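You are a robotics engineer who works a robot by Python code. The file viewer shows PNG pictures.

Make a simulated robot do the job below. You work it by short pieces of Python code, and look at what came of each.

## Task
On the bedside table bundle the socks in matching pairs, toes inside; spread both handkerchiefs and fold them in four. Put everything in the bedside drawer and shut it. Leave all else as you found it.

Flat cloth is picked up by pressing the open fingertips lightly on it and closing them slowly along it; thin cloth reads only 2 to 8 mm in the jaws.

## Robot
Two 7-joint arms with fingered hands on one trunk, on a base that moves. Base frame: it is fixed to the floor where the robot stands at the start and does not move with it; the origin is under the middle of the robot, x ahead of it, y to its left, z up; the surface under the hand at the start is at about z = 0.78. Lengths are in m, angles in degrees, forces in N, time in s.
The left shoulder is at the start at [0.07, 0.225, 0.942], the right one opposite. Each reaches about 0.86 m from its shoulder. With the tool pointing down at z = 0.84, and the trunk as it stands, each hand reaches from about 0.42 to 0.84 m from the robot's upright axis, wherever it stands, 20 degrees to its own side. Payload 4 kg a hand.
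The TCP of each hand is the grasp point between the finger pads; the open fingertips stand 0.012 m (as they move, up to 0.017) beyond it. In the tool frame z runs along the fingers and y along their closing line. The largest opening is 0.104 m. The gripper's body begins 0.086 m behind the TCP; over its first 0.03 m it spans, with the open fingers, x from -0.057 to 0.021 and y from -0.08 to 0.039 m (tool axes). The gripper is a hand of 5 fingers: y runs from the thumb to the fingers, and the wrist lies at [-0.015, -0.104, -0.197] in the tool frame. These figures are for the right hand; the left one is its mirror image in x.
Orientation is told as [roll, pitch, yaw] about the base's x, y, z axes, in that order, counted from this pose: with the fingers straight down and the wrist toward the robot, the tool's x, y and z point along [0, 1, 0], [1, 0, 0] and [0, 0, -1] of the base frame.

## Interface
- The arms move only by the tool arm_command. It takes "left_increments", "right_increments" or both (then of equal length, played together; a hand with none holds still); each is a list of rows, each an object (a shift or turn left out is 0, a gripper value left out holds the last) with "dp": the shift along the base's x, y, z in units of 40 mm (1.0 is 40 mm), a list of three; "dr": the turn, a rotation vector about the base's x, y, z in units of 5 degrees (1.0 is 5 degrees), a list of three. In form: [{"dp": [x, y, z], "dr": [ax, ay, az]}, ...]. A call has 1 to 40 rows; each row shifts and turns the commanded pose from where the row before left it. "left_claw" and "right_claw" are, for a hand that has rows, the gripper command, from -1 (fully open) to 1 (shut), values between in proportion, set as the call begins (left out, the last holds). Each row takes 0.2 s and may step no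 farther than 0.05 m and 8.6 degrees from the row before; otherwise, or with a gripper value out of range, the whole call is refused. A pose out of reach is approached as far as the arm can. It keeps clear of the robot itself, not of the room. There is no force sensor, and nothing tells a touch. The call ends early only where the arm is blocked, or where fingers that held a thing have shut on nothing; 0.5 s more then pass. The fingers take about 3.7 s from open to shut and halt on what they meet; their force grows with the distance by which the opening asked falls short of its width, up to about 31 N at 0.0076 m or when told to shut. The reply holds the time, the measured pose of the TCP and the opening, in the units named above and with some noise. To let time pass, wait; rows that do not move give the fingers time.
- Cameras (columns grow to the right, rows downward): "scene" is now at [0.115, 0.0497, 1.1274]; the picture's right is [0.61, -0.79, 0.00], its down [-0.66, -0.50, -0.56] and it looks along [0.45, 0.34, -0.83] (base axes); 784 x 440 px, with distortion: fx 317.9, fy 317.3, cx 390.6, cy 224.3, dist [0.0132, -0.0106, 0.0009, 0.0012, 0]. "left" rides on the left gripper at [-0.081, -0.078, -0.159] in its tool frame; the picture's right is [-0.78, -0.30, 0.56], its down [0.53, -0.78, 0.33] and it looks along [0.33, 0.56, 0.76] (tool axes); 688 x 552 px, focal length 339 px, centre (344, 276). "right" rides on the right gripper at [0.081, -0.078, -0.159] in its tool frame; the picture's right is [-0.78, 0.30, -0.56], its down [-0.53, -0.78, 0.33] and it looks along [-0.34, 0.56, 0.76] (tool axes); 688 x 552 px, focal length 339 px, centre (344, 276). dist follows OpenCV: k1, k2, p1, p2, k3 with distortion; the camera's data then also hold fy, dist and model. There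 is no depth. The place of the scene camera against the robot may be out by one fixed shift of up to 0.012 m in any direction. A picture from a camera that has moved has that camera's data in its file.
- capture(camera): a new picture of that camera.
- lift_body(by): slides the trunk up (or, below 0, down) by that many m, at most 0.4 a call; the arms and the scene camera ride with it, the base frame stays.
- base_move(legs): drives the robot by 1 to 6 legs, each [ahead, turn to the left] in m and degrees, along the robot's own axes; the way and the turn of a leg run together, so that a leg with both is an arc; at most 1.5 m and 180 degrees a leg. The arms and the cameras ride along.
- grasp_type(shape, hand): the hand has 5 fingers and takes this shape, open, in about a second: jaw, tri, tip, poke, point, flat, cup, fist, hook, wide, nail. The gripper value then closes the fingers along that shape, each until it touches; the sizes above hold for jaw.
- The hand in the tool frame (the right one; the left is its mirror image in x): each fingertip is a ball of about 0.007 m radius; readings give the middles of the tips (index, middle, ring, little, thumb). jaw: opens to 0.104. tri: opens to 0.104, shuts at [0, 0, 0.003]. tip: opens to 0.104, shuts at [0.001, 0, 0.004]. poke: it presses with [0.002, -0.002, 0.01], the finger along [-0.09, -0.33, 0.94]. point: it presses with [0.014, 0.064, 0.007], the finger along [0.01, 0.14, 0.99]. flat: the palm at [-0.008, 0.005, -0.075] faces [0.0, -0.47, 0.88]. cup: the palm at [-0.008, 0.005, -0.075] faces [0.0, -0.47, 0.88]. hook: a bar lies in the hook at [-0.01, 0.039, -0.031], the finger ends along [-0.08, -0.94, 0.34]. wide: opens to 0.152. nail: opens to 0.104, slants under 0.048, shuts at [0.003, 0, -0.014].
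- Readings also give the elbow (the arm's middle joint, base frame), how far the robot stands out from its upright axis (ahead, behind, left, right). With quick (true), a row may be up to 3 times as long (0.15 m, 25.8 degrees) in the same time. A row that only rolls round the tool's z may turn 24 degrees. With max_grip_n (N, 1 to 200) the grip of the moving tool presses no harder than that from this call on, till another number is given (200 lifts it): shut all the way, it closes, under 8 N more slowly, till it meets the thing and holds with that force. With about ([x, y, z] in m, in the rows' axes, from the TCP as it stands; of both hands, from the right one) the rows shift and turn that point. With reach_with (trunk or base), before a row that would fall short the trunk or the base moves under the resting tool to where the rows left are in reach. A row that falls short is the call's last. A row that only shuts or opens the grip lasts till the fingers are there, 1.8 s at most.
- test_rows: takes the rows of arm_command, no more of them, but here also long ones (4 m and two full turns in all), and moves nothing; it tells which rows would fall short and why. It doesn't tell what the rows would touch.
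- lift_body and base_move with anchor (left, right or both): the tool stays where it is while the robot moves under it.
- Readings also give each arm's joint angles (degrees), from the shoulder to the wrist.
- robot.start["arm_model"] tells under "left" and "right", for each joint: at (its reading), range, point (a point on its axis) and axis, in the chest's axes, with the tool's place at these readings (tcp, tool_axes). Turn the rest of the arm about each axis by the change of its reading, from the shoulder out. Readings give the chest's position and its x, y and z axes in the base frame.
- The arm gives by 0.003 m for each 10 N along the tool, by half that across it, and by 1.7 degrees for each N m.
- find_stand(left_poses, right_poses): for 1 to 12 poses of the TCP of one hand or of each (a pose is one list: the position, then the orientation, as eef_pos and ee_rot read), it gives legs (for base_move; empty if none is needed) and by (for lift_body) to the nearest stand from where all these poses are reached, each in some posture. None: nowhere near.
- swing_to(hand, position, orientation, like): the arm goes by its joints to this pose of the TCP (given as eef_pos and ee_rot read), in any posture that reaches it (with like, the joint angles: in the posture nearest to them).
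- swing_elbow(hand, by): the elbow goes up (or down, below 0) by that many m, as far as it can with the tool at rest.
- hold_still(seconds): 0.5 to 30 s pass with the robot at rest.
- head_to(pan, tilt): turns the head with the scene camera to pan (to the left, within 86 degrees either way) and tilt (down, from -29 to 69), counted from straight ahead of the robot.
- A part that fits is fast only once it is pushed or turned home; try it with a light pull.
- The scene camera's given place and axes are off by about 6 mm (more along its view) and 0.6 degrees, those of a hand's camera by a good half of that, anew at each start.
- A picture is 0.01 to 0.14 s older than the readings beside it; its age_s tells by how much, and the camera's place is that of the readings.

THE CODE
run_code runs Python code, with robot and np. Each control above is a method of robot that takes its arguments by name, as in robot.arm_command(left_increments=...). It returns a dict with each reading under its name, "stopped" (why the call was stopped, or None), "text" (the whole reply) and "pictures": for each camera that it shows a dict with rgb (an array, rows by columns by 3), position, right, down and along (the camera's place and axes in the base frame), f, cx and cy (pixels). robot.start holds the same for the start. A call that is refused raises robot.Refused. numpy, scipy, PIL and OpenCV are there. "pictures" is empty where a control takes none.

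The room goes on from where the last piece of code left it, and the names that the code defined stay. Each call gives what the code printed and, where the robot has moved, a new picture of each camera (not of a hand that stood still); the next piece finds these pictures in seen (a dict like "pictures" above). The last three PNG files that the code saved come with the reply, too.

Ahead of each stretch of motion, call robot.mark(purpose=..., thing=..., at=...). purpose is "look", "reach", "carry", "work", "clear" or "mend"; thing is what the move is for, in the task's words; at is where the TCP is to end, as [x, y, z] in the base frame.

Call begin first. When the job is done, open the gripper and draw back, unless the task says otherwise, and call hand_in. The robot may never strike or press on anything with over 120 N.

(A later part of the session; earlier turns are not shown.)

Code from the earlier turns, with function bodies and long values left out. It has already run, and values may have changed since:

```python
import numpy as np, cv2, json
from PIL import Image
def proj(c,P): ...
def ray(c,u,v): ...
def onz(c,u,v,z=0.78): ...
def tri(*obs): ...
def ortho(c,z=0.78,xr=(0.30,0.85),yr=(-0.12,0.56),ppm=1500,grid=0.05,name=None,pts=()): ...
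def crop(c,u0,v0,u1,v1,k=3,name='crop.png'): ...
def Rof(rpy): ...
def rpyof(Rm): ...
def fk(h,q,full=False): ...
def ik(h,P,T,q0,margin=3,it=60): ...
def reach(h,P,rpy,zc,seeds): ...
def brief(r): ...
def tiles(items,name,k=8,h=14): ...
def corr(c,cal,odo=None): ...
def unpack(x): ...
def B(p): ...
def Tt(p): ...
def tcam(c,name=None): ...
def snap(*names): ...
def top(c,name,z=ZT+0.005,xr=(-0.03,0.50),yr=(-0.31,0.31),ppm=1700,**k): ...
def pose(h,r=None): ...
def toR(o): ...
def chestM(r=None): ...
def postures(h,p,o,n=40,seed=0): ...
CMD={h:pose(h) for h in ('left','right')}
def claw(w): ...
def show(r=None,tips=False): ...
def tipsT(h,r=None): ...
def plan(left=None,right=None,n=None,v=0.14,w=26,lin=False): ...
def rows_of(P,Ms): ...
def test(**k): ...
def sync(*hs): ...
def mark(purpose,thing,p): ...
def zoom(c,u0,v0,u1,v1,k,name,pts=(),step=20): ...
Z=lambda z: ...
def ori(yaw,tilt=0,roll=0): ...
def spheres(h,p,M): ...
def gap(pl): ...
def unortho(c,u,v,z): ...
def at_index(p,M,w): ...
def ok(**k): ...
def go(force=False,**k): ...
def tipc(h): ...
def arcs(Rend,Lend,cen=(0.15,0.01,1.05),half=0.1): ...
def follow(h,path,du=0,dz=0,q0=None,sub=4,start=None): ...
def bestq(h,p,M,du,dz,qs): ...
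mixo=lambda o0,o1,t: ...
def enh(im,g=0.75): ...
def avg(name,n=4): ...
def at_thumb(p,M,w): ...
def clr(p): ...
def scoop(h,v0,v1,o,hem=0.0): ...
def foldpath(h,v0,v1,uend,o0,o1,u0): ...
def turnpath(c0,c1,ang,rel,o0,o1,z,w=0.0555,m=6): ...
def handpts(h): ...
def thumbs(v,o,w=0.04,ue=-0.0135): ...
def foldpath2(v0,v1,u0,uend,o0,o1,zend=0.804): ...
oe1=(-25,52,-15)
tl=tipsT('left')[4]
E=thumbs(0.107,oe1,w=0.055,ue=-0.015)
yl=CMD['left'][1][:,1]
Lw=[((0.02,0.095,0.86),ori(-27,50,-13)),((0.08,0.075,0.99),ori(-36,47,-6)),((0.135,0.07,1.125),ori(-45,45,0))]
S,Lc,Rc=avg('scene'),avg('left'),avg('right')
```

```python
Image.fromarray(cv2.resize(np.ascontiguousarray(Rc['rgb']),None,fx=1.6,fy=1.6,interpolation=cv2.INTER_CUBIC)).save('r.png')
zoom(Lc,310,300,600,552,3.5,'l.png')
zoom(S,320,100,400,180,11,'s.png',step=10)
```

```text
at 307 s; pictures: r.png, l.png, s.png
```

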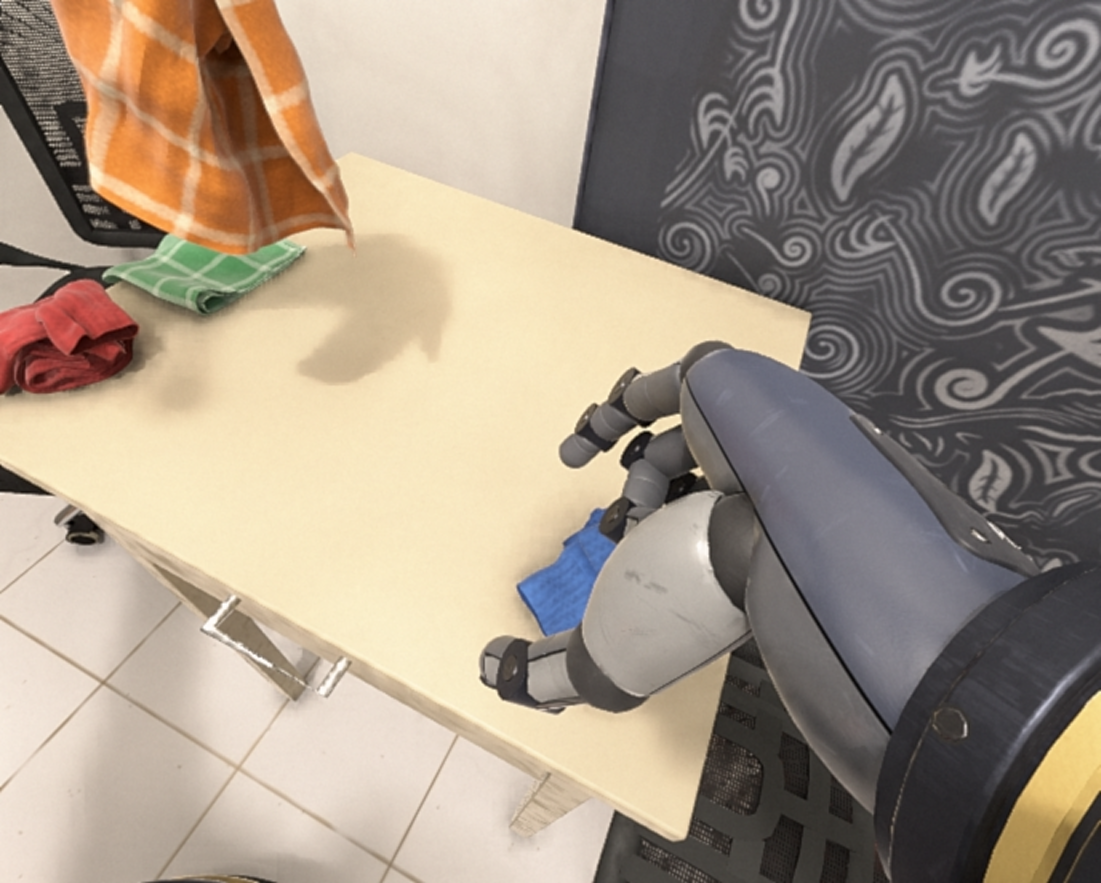

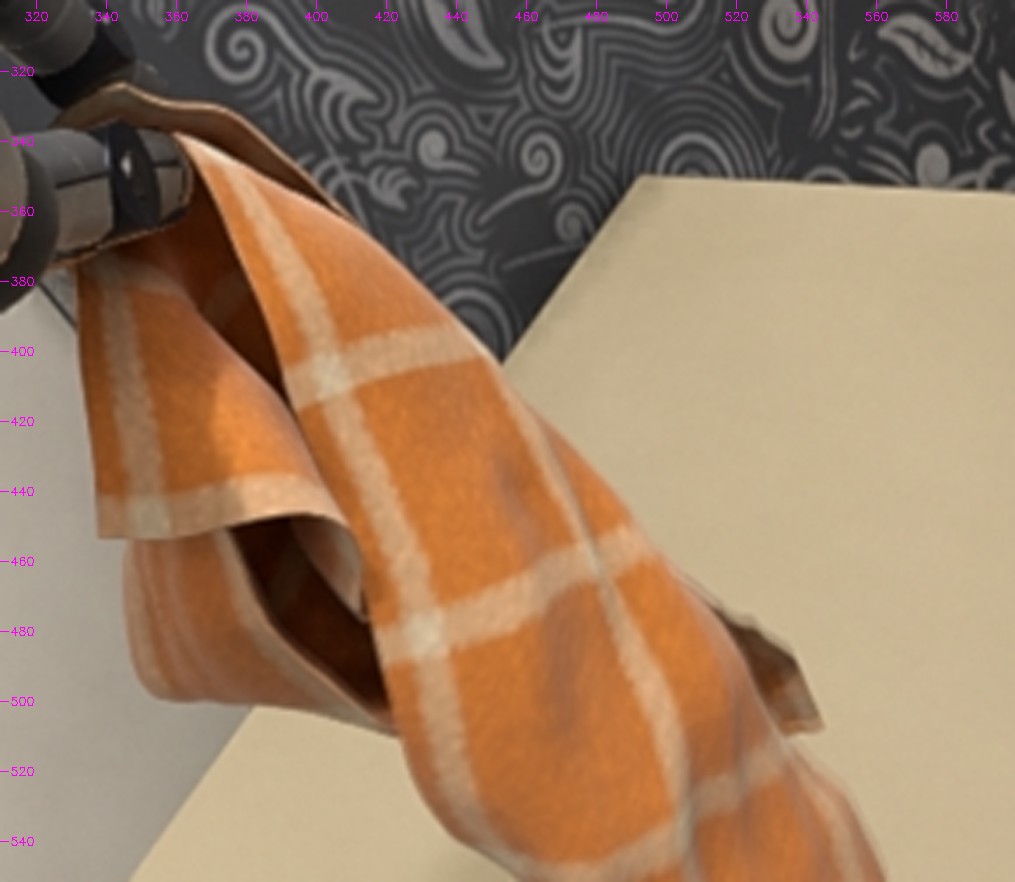

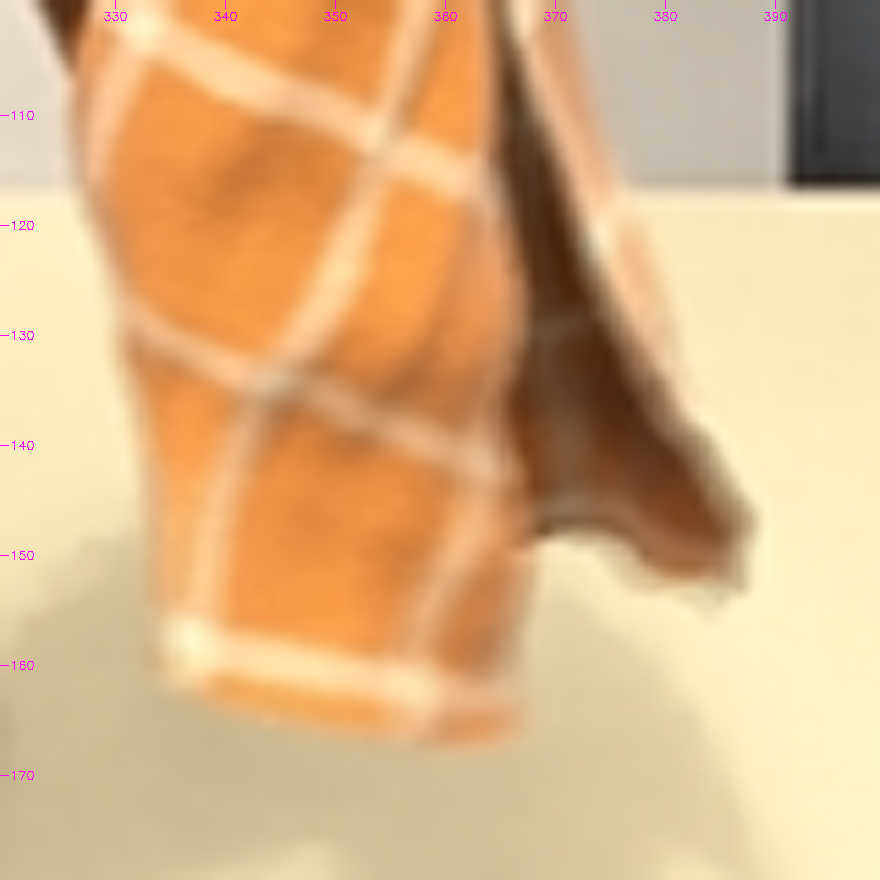

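```python
zoom(Rc,110,20,250,170,7,'r.png',step=10)
print('C2',tri((S,385,154),(Rc,221,156),(Lc,544,507)))
a=zoom(Lc,500,455,560,520,12,None,step=10);b=zoom(S,360,112,395,160,16.25,None,step=10);Image.fromarray(enh(np.hstack([a,b]),0.6)).save('l.png')
```

```text
C2 (array([0.16382009, 0.01672997, 0.90163547]), [0.0027, 0.0035, 0.0053])
at 307 s; pictures: r.png, l.png
```

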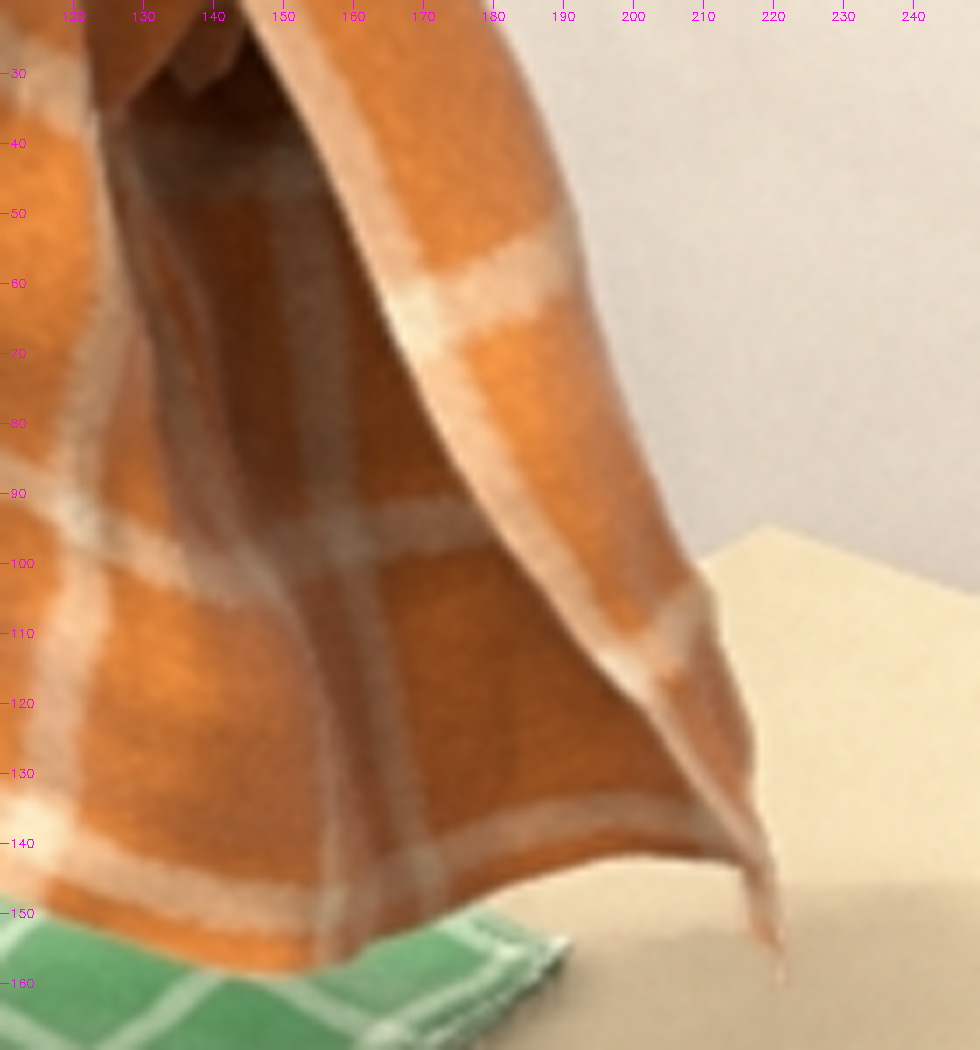

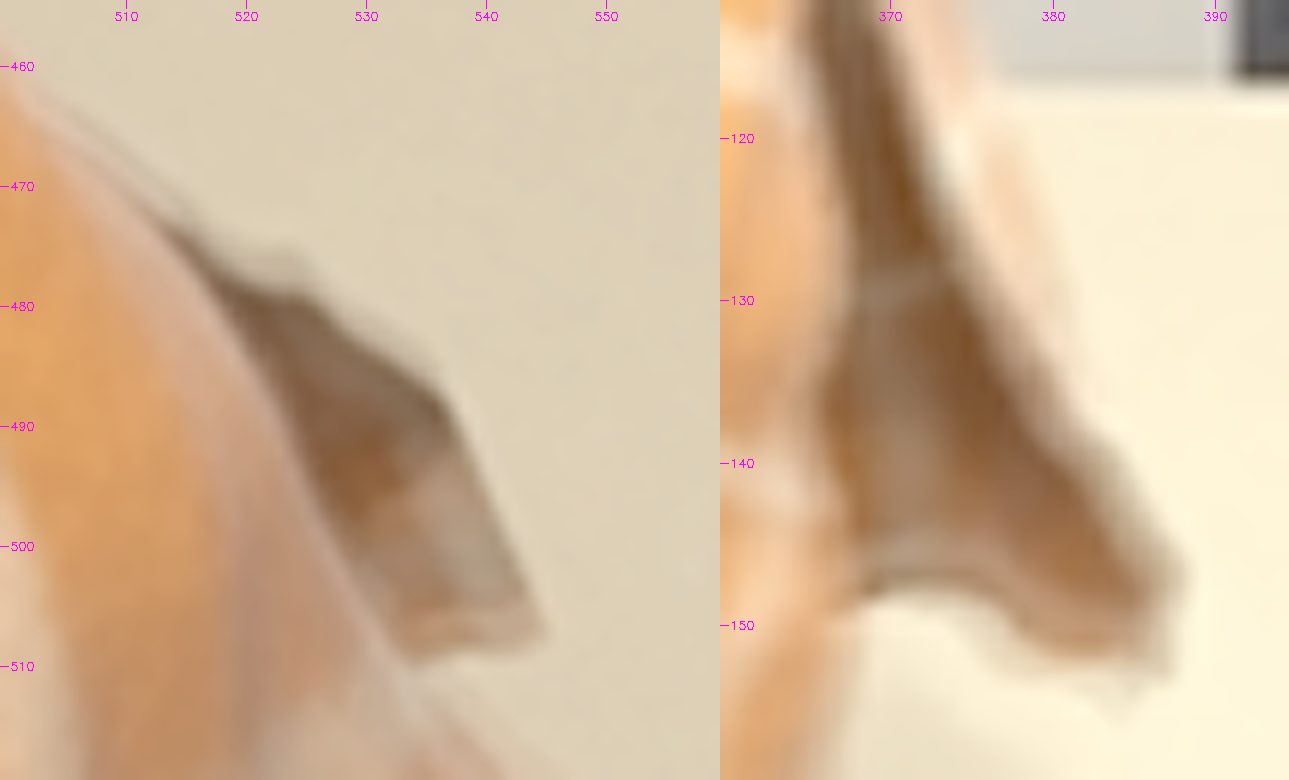

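```python
print(tri((S,387,153),(Rc,221,160),(Lc,545,507)))
for o in [(-12,-9,60),(-10,-5,55),(-5,-5,55)]:
    Lw=[((0.115,0.06,1.14),ori(-10,45,0))];Rw=[((0.165,-0.04,0.935),ori(*o))]
    r=ok(left=Lw+[(None,None)],right=Rw+[((0.168,0.035,0.925),None)],n=[10,5]);print(o,r)
    if r[0]:break
mark('reach','orange handkerchief: hanging corner',(0.168,0.035,0.925))
go(left=Lw,right=Rw,n=[10],rw=0.042,tips=True)
S,Lc,Rc=avg('scene'),avg('left'),avg('right')
zoom(S,320,60,480,200,6,'s.png',step=10);zoom(Rc,150,150,450,420,3.5,'r.png')
```

```text
(array([0.16335406, 0.01478555, 0.90102458]), [0.0056, 0.0009, 0.006])
(-12, -9, 60) (True, 'every row is in reach', np.float64(0.076))
t=309.5 stopped=None chest z=1.1007
 left: p=[0.1156, 0.0597, 1.1395] rpy=[-0.2, -44.9, -9.7] err_mm=[0.6, -0.3, -0.5] 0.2deg w=0.0 q=[69, 25, -45, 127, 14, -93, 50] el=[-0.08, 0.35, 1.01]
    tips [[-0.0009, 0.0037, 0.0044], [0.0082, -0.0031, -0.058], [0.0247, -0.0046, -0.0663], [0.0362, -0.0062, -0.0712], [0.0009, -0.0085, 0.0042]] low z [1.132, 1.1714, 1.1762, 1.1785, 1.1235]
 right: p=[0.1665, -0.0404, 0.9341] rpy=[60.1, 8.8, -12.0] err_mm=[1.5, -0.4, -0.9] 0.2deg w=0.0409 q=[45, 32, -39, 104, -132, 56, -95] el=[-0.17, -0.39, 0.91]
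    tips [[-0.0004, 0.0286, 0.0038], [-0.0092, -0.0031, -0.0461], [-0.0249, -0.0061, -0.0546], [-0.0366, -0.007, -0.0621], [0.0008, -0.0294, 0.0031]] low z [0.9205, 0.9424, 0.9336, 0.9274, 0.9308]
at 310 s; pictures: scene, right, left, s.png, r.png
```

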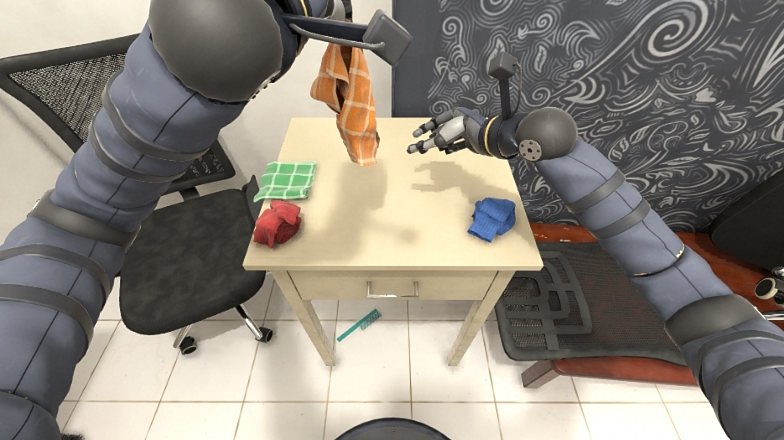

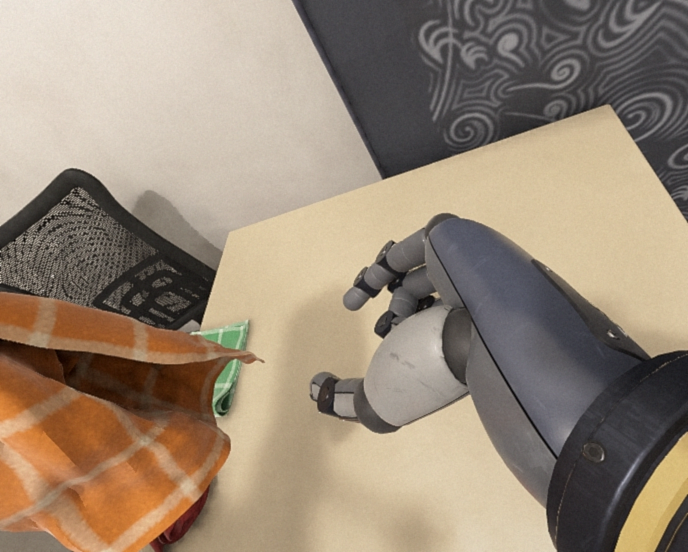

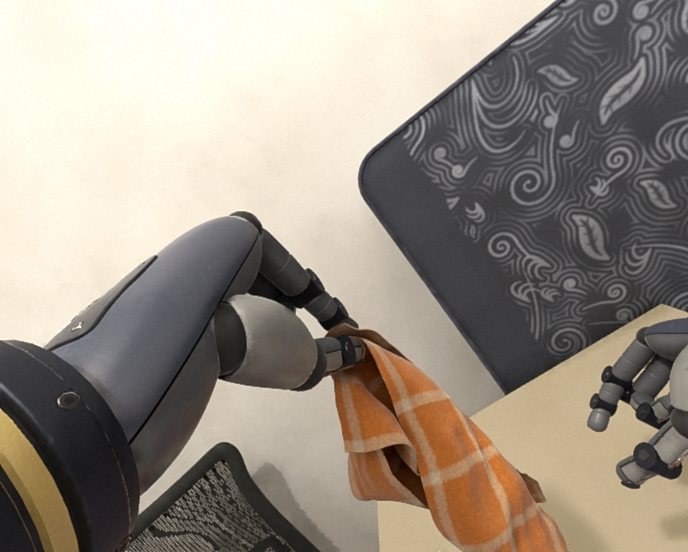

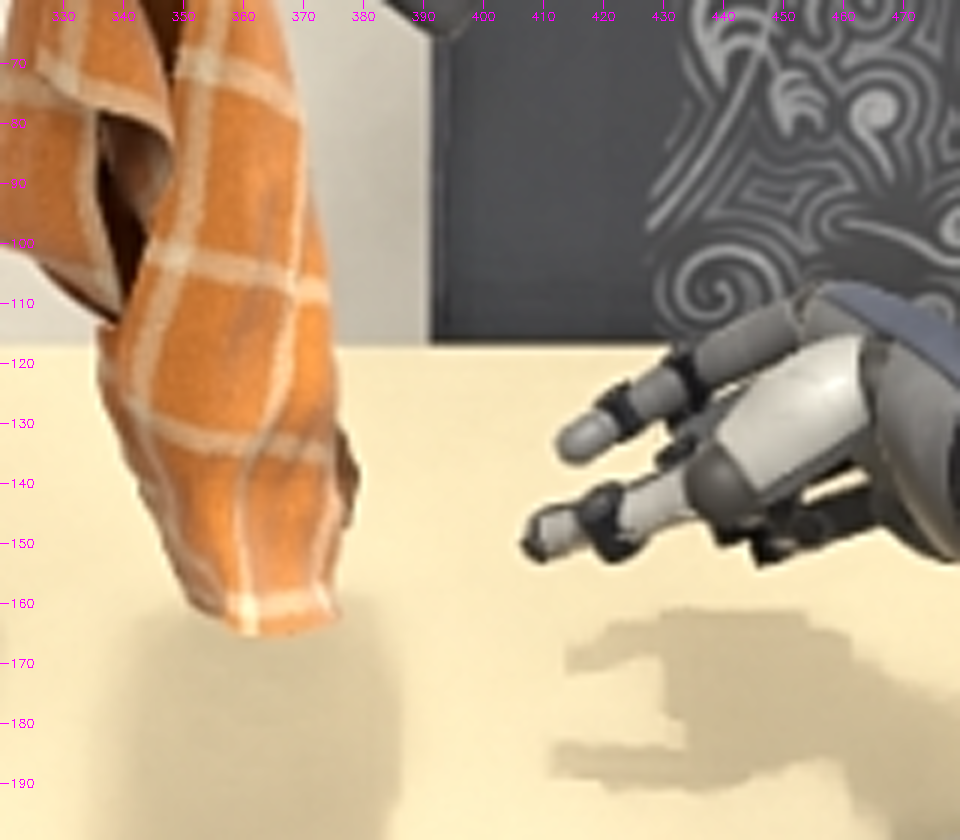

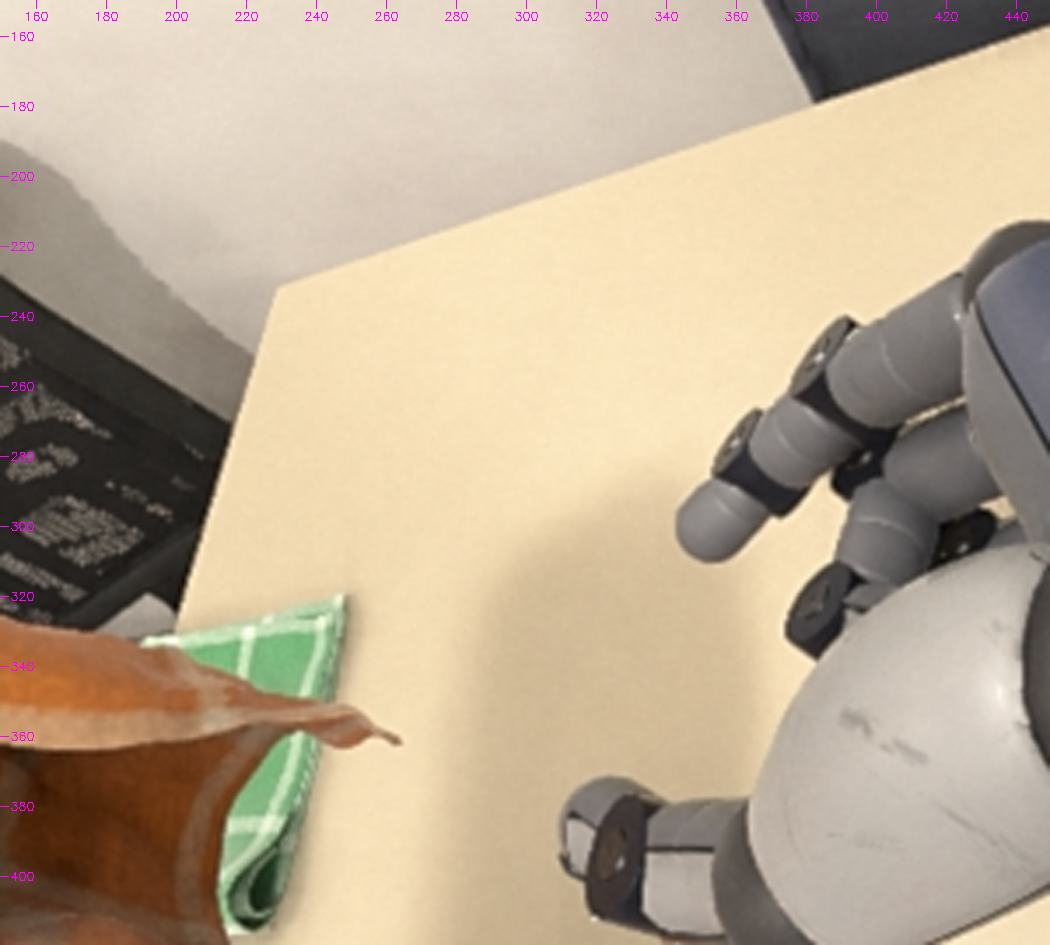

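```python
S,Lc,Rc=snap('scene','left','right')
print(tri((Rc,264,362),(Lc,546,502)),tri((Rc,264,362),(S,377,147)),tri((Rc,264,362),(Lc,546,502),(S,377,147)))
pt=tri((Rc,264,362),(Lc,546,502),(S,377,147))[0]
cand=[pt,pt+[0.003,0.012,0.014],pt+[0.006,0.012,0.02]]
a=zoom(Lc,500,455,570,520,10,None,step=10,pts=cand);b=zoom(S,360,118,395,158,16.25,None,step=10,pts=cand);Image.fromarray(enh(np.hstack([a,b]),0.7)).save('l.png')
zoom(Rc,130,300,290,420,6,'r.png',pts=cand,step=10)
```

```text
(array([0.16610662, 0.02962539, 0.91719401]), [0.0004, 0.0004]) (array([0.16595597, 0.02891623, 0.91836222]), [0.0, 0.0]) (array([0.16582998, 0.02917758, 0.91797399]), [0.0003, 0.0007, 0.0005])
at 310 s; pictures: l.png, r.png
```

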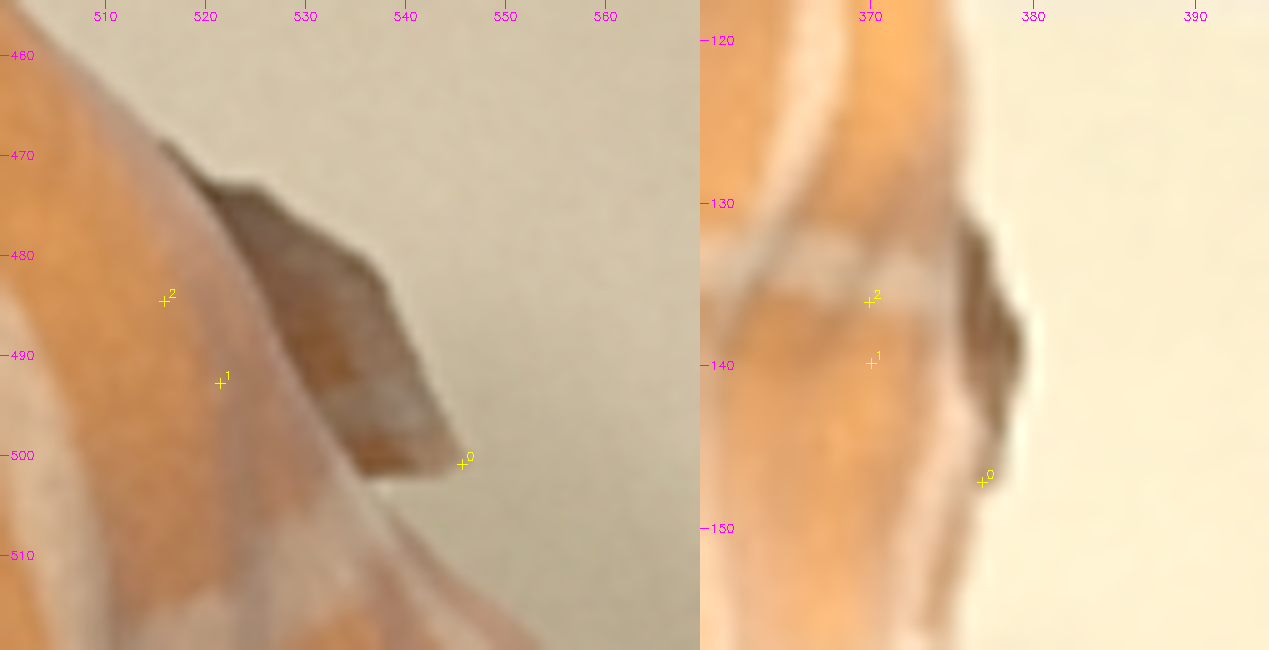

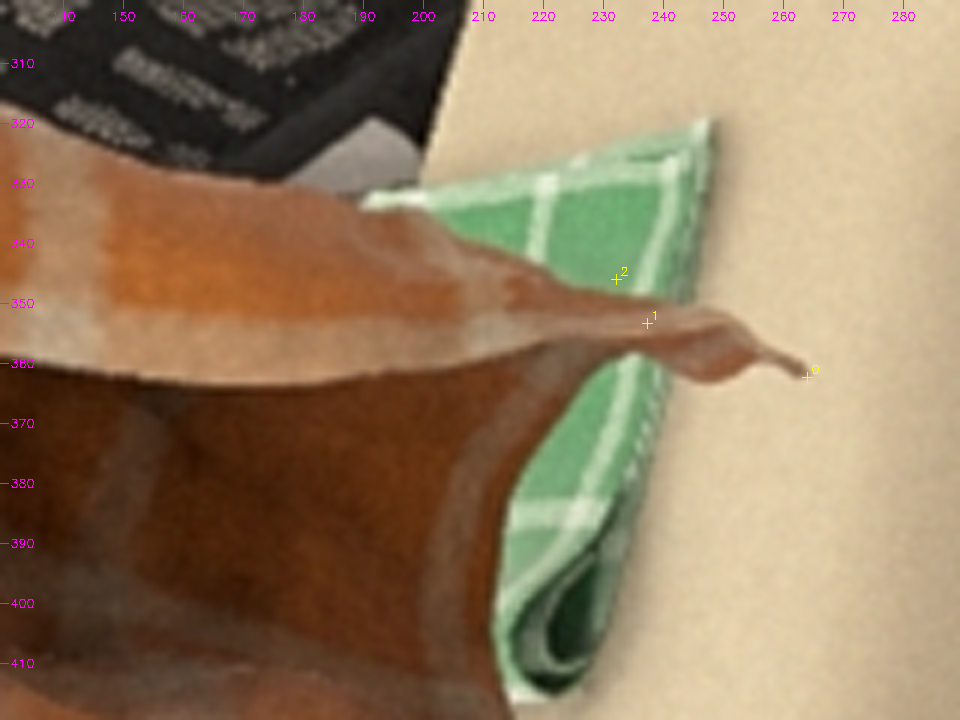

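```python
Mr=CMD['right'][1]; pp=np.array([0.169,0.042,0.933]); tc=pp-0.004*Mr[:,2]+[-0.0015,0,0.0008]
go(right=[(tc+0.003*Mr[:,1],None)],n=[7],rw=0.03,tips=True)
S,Lc,Rc=snap('scene','left','right')
zoom(Rc,230,250,420,430,5,'r.png');zoom(Lc,470,410,640,552,5,'l.png');zoom(S,330,100,430,175,9,'s.png')
```

```text
t=311.2 stopped=None chest z=1.1008
 left: p=[0.1159, 0.0599, 1.1392] rpy=[-0.1, -44.8, -9.9] err_mm=[0.9, -0.1, -0.8] 0.2deg w=0.0 q=[69, 25, -45, 127, 14, -93, 50] el=[-0.08, 0.35, 1.01]
    tips [[-0.0009, 0.0037, 0.0044], [0.0082, -0.0031, -0.058], [0.0247, -0.0046, -0.0663], [0.0362, -0.0062, -0.0712], [0.0009, -0.0085, 0.0042]] low z [1.1317, 1.1712, 1.176, 1.1783, 1.1232]
 right: p=[0.1714, 0.0377, 0.9343] rpy=[60.1, 8.8, -12.0] err_mm=[1.4, -0.2, -1.0] 0.2deg w=0.0276 q=[47, 20, -44, 100, -142, 59, -89] el=[-0.14, -0.33, 0.9]
    tips [[0.0012, 0.0207, 0.0035], [-0.0099, -0.003, -0.0482], [-0.0246, -0.0071, -0.0559], [-0.0367, -0.0074, -0.0608], [-0.0002, -0.0229, 0.0033]] low z [0.9234, 0.943, 0.9348, 0.9269, 0.929]
at 311 s; pictures: scene, right, r.png, l.png, s.png
```

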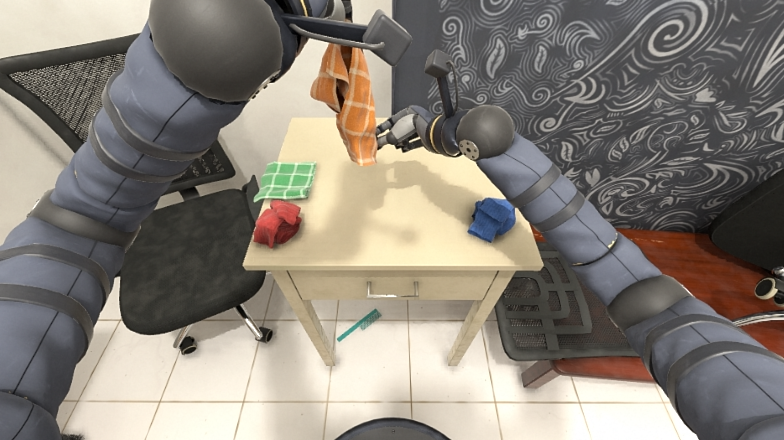

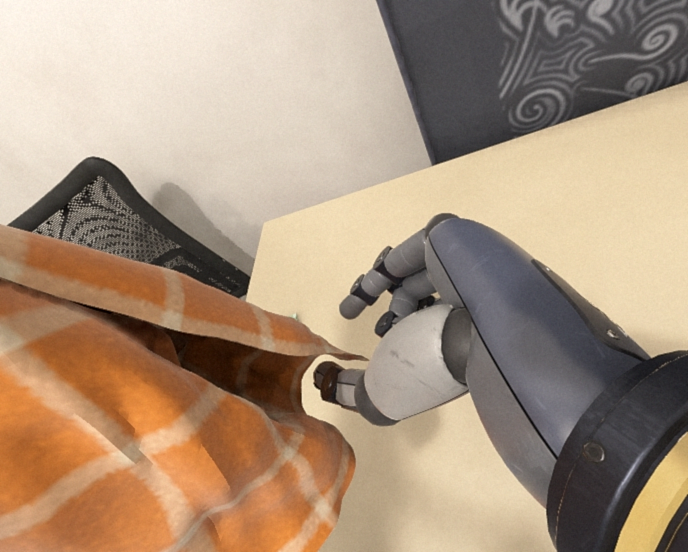

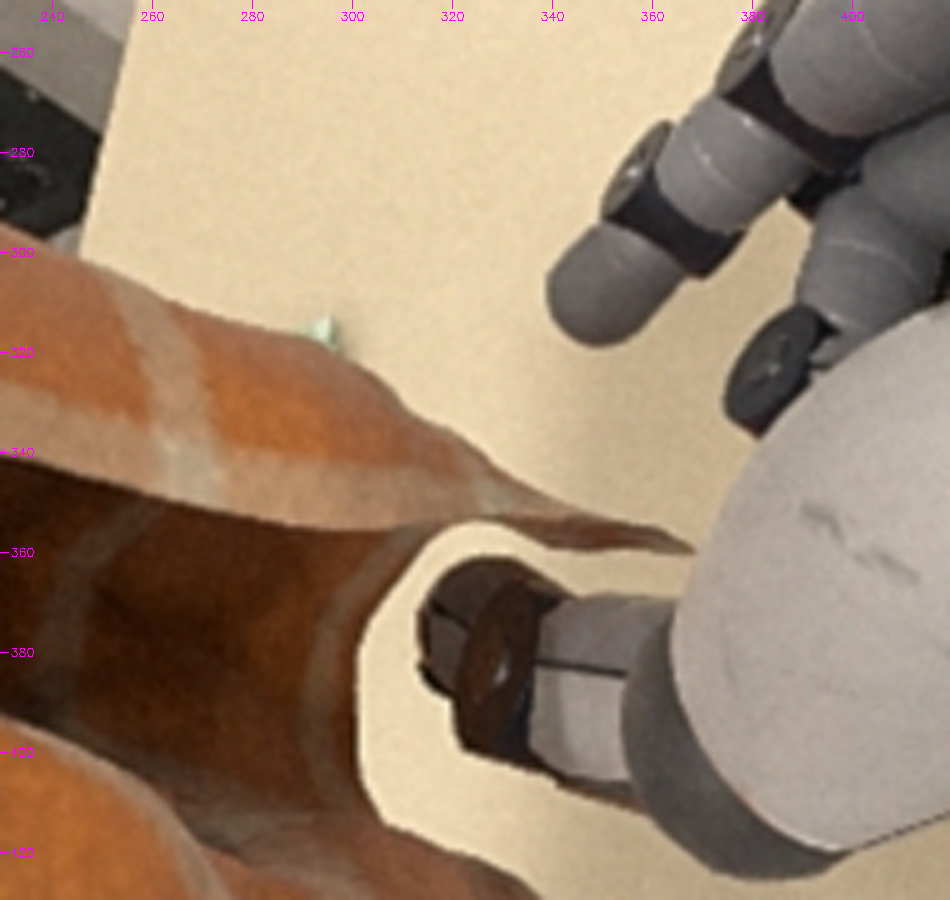

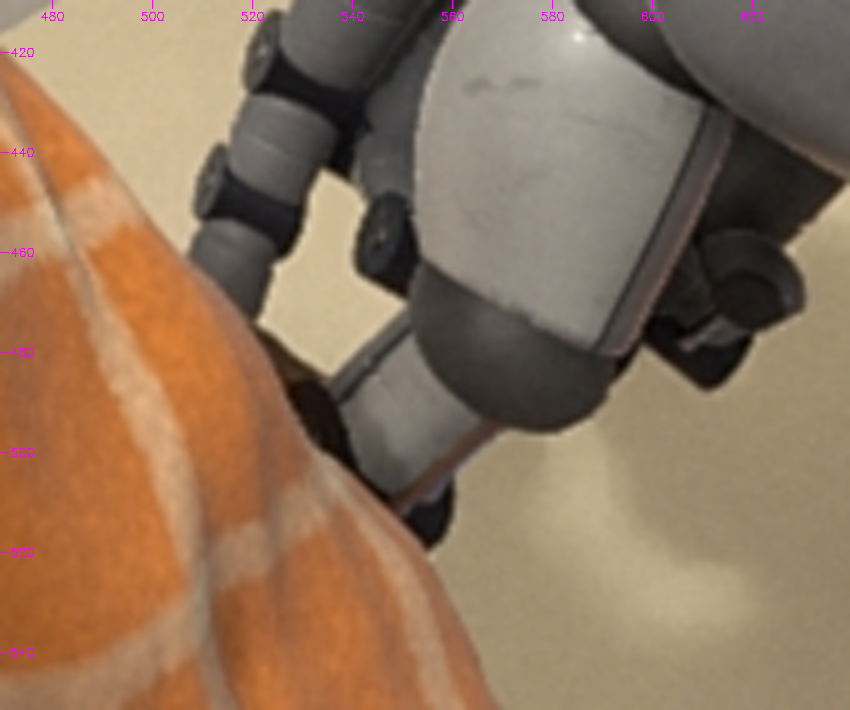

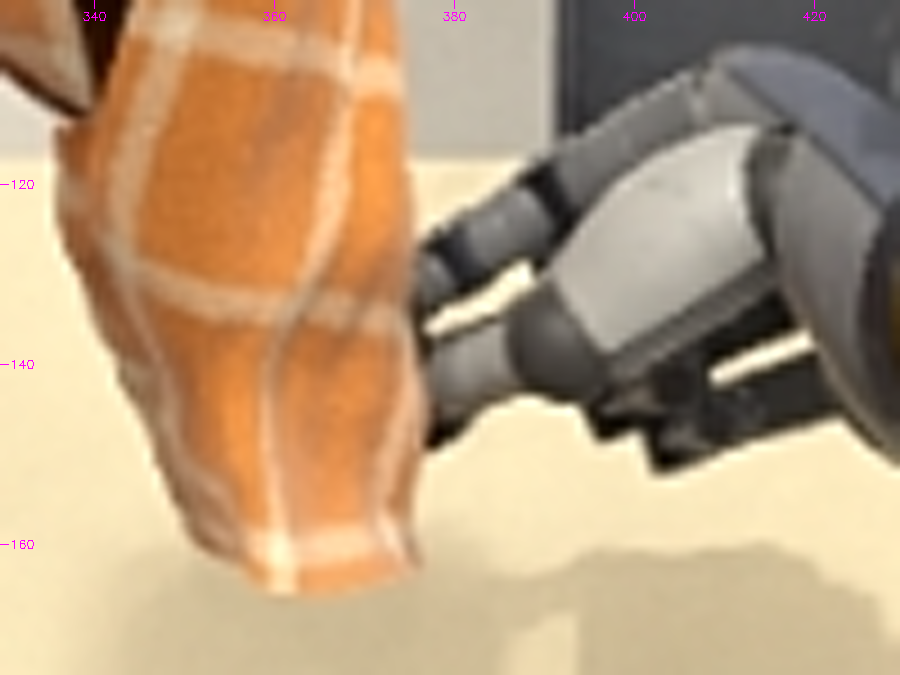

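```python
go(right=[(tc-0.002*Mr[:,1],None)],n=[6],rw=0,grip=12,tips=True)
S,Lc,Rc=snap('scene','left','right')
zoom(Rc,230,250,420,430,5,'r.png');zoom(Lc,470,410,640,552,5,'l.png')
```

```text
t=313.7 stopped=None chest z=1.1008
 left: p=[0.1161, 0.0599, 1.139] rpy=[-0.1, -44.8, -9.9] err_mm=[1.1, -0.1, -1.0] 0.2deg w=0.0 q=[69, 25, -45, 127, 14, -93, 50] el=[-0.08, 0.35, 1.01]
    tips [[-0.0024, 0.0041, 0.0041], [0.0082, -0.0031, -0.058], [0.0247, -0.0046, -0.0663], [0.0362, -0.0062, -0.0712], [0.0009, -0.0085, 0.0042]] low z [1.132, 1.171, 1.1758, 1.1781, 1.123]
 right: p=[0.1667, 0.0386, 0.9353] rpy=[60.1, 8.8, -12.0] err_mm=[1.6, -0.4, -0.8] 0.2deg w=0.0 q=[47, 20, -44, 101, -142, 59, -88] el=[-0.14, -0.33, 0.9]
    tips [[0.0027, 0.0022, 0.0046], [-0.0089, -0.0027, -0.057], [-0.0241, -0.007, -0.0636], [-0.0353, -0.0071, -0.0691], [-0.0041, -0.0066, 0.0027]] low z [0.928, 0.9492, 0.9401, 0.9332, 0.9245]
at 314 s; pictures: scene, right, r.png, l.png
```

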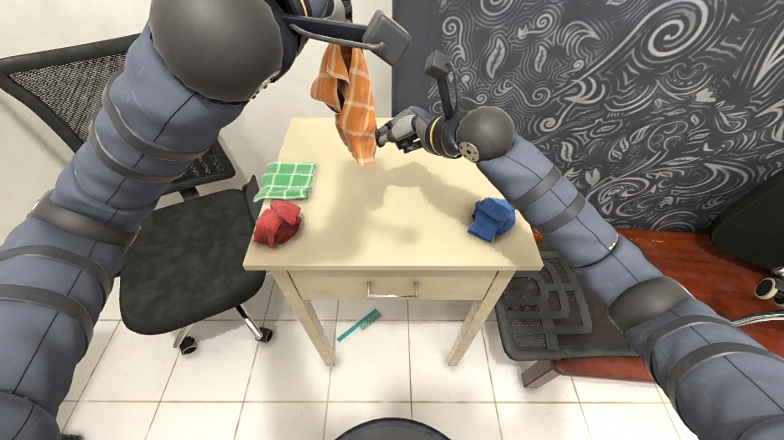

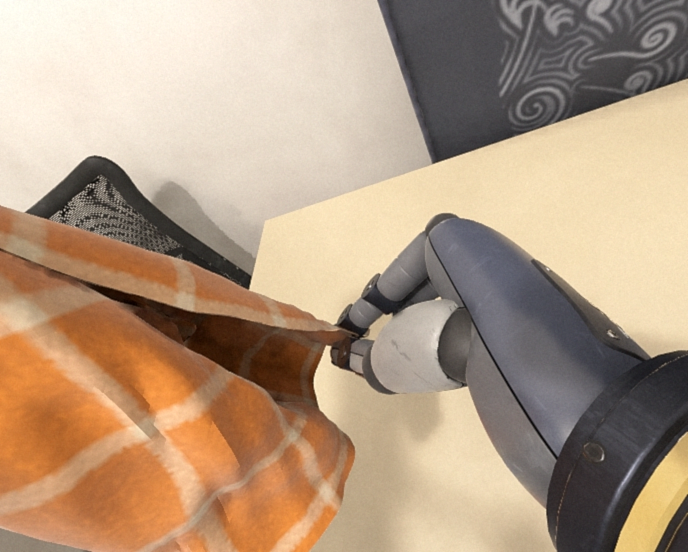

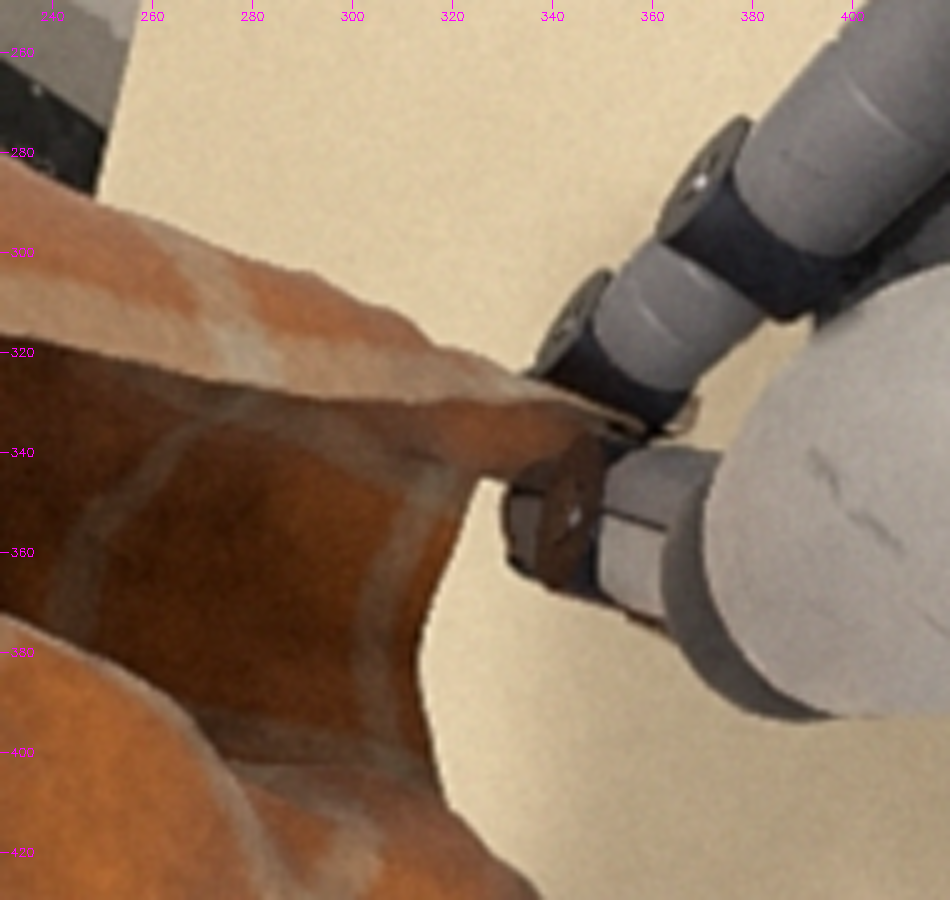

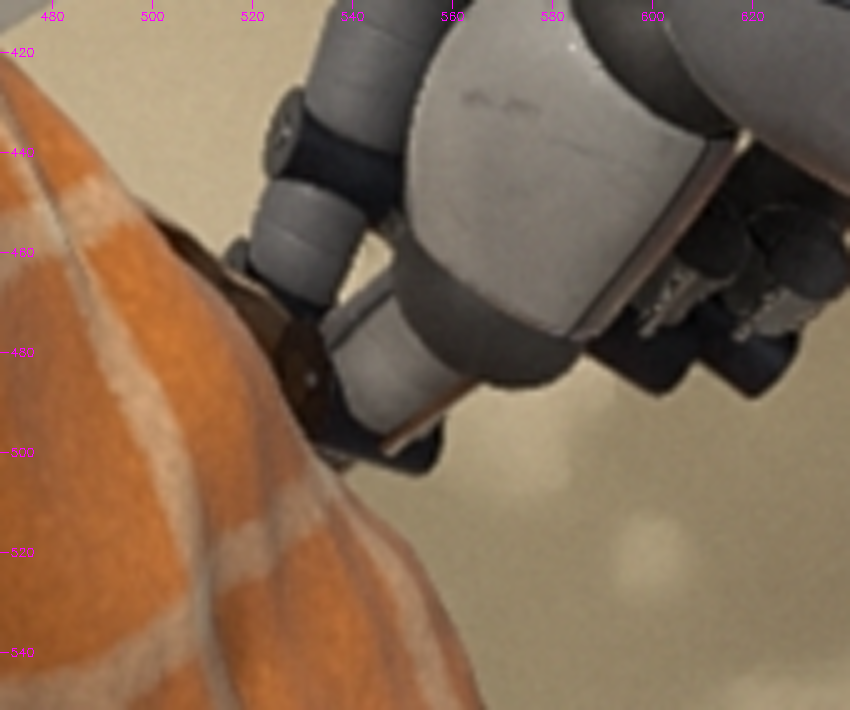

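```python
l0,r0=CMD['left'][0],CMD['right'][0]
d0=(l0-r0)/np.linalg.norm(l0-r0); cA=(l0+r0)/2; cB=np.array([0.13,0.01,1.045])
Ds=[(-0.15,0.65,0.74),(0,1,0),(-0.1,0.72,-0.68),(-0.2,0.25,-0.95)]
for re_ in [(28,42,0),(22,40,5),(15,40,10)]:
    oL=[(-16,36,-10),(-18,22,-25),(-5,8,-42),(10,-5,-58)]; oR=[(0,5,45),(12,20,28),(re_[0]*0.85,32,14),re_]
    Lw,Rw=[],[]
    for i,(d,a,b) in enumerate(zip(Ds,oL,oR)):
        d=np.array(d)/np.linalg.norm(d); c=cA+(cB-cA)*(i+1)/4
        Lw.append((c+0.101*d,ori(*a)));Rw.append((c-0.101*d,ori(*b)))
    r=ok(left=Lw,right=Rw,n=[5,5,5,6]);print(re_,r)
    if r[0] and r[2]>0.02: break
```

```text
(28, 42, 0) (True, 'every row is in reach', np.float64(0.069))
at 314 s; pictures: scene
```

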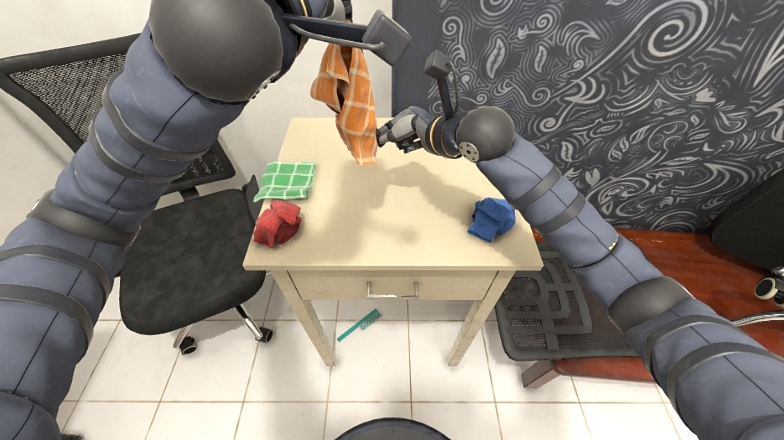

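```python
mark('mend','orange handkerchief: free the second layer caught in the left pinch',Rw[-1][0])
go(left=Lw[:2],right=Rw[:2],n=[5,5])
S,Lc,Rc=snap('scene','left','right')
zoom(S,280,30,500,220,5,'s.png')
```

```text
t=316.6 stopped=None chest z=1.0997
 left: p=[0.1357, 0.1303, 1.0407] rpy=[-25.2, -22.0, -17.8] err_mm=[0.7, -0.4, -0.8] 0.2deg w=0.0 q=[52, 41, -26, 111, 65, -69, 32] el=[-0.16, 0.43, 0.96]
 right: p=[0.1359, -0.0714, 1.0408] rpy=[28.1, -20.0, 12.1] err_mm=[0.9, -0.1, -0.7] 0.1deg w=0.0 q=[64, 40, -45, 112, -124, 64, -127] el=[-0.14, -0.43, 1.0]
at 317 s; pictures: scene, right, left, s.png
```

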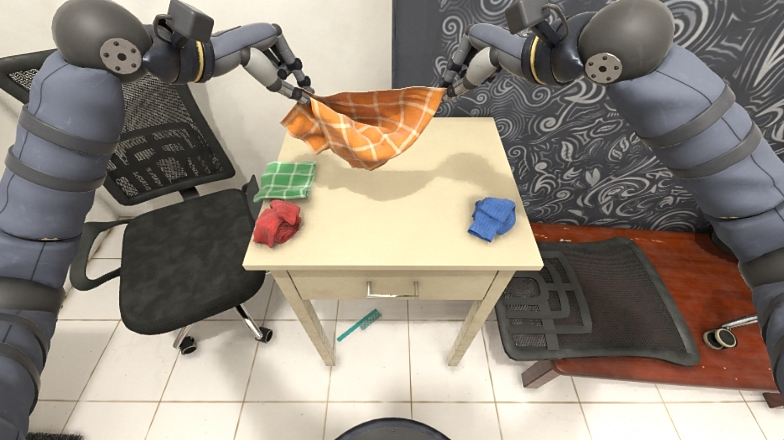

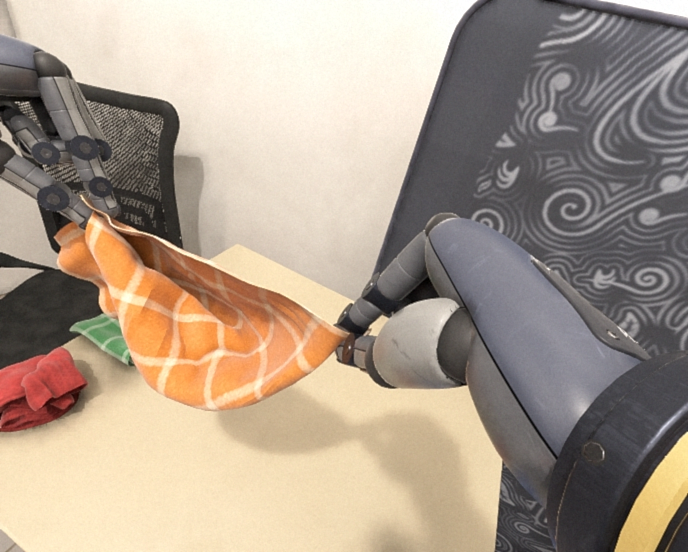

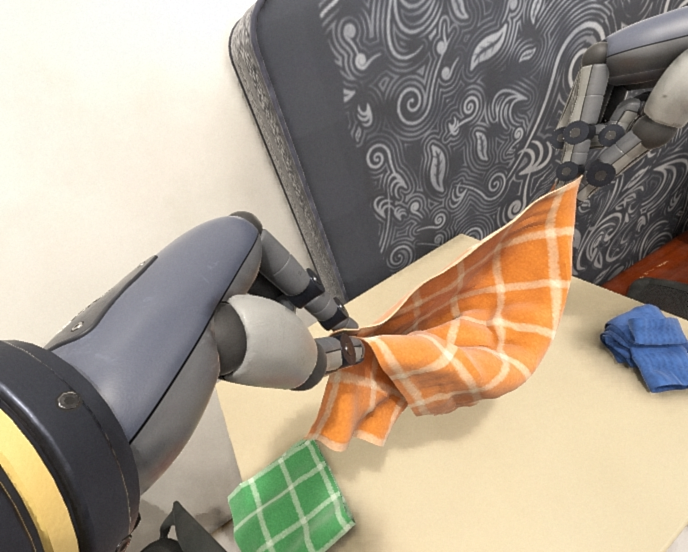

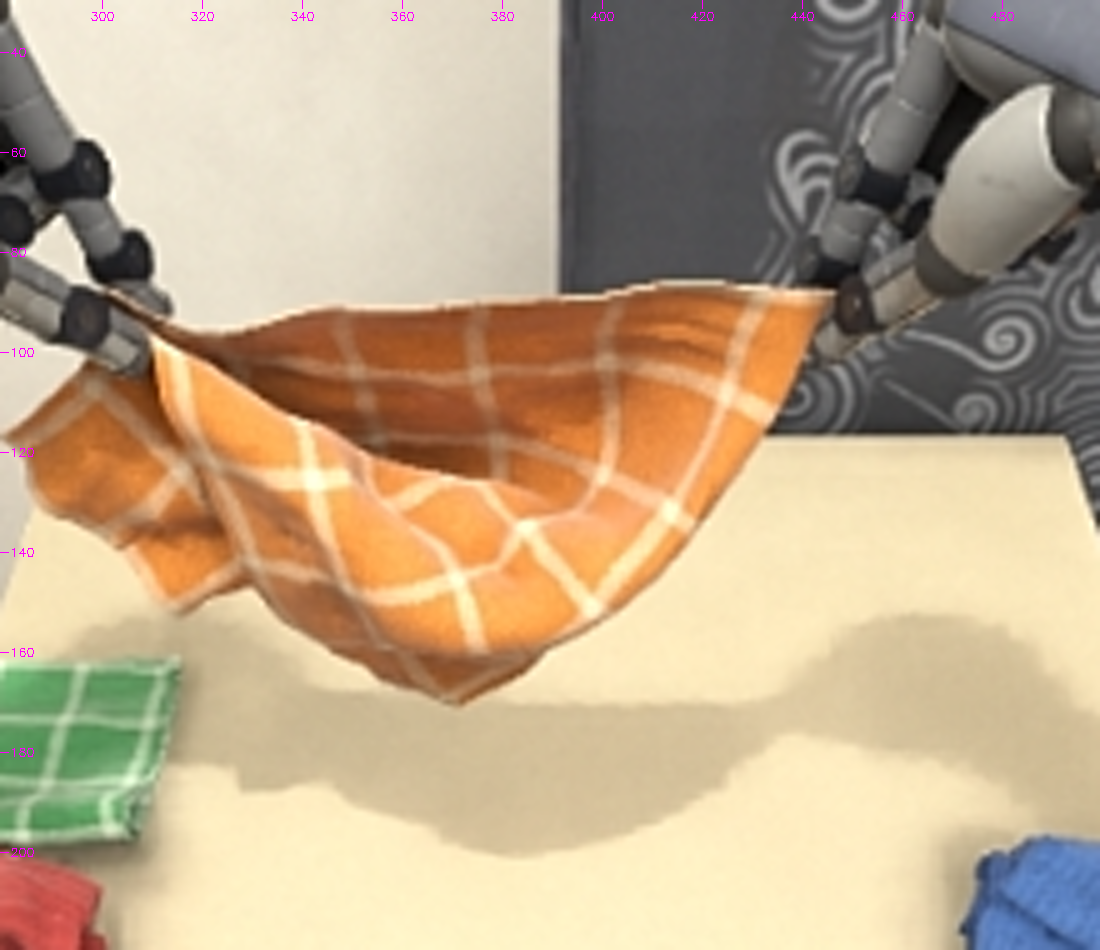

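```python
go(left=Lw[2:],right=Rw[2:],n=[5,6],quiet=True)
Ml=CMD['left'][1]
go(left=[(CMD['left'][0]-0.006*Ml[:,2],None),(CMD['left'][0]-0.04*Ml[:,2],None)],n=[4,5],lw=0.04,grip=12,tips=True)
S,Lc,Rc=snap('scene','left','right')
zoom(S,290,0,500,230,4.5,'s.png')
```

```text
t=323.6 stopped=None chest z=1.0998
 left: p=[0.1069, 0.0692, 0.9691] rpy=[-57.8, 5.1, 10.0] err_mm=[1.1, 0.3, -1.3] 0.2deg w=0.0399 q=[34, 31, -22, 119, 49, -70, 78] el=[-0.2, 0.39, 0.87]
    tips [[-0.0003, 0.0269, 0.0039], [0.0082, -0.0038, -0.047], [0.025, -0.0068, -0.0561], [0.0367, -0.0087, -0.0621], [0.0, -0.0286, 0.0031]] low z [0.9579, 0.9805, 0.9714, 0.9649, 0.963]
 right: p=[0.1517, -0.0155, 1.14] rpy=[0.3, -41.9, 28.1] err_mm=[1.5, -0.3, -0.7] 0.4deg w=0.0 q=[77, 30, -52, 114, -146, 66, -134] el=[-0.09, -0.38, 1.05]
    tips [[0.0014, 0.0012, 0.0032], [-0.0086, -0.0017, -0.0591], [-0.0252, -0.0053, -0.0649], [-0.0374, -0.0046, -0.0704], [-0.008, -0.0034, 0.0024]] low z [1.1314, 1.1758, 1.1777, 1.1822, 1.1289]
at 324 s; pictures: scene, right, left, s.png
```

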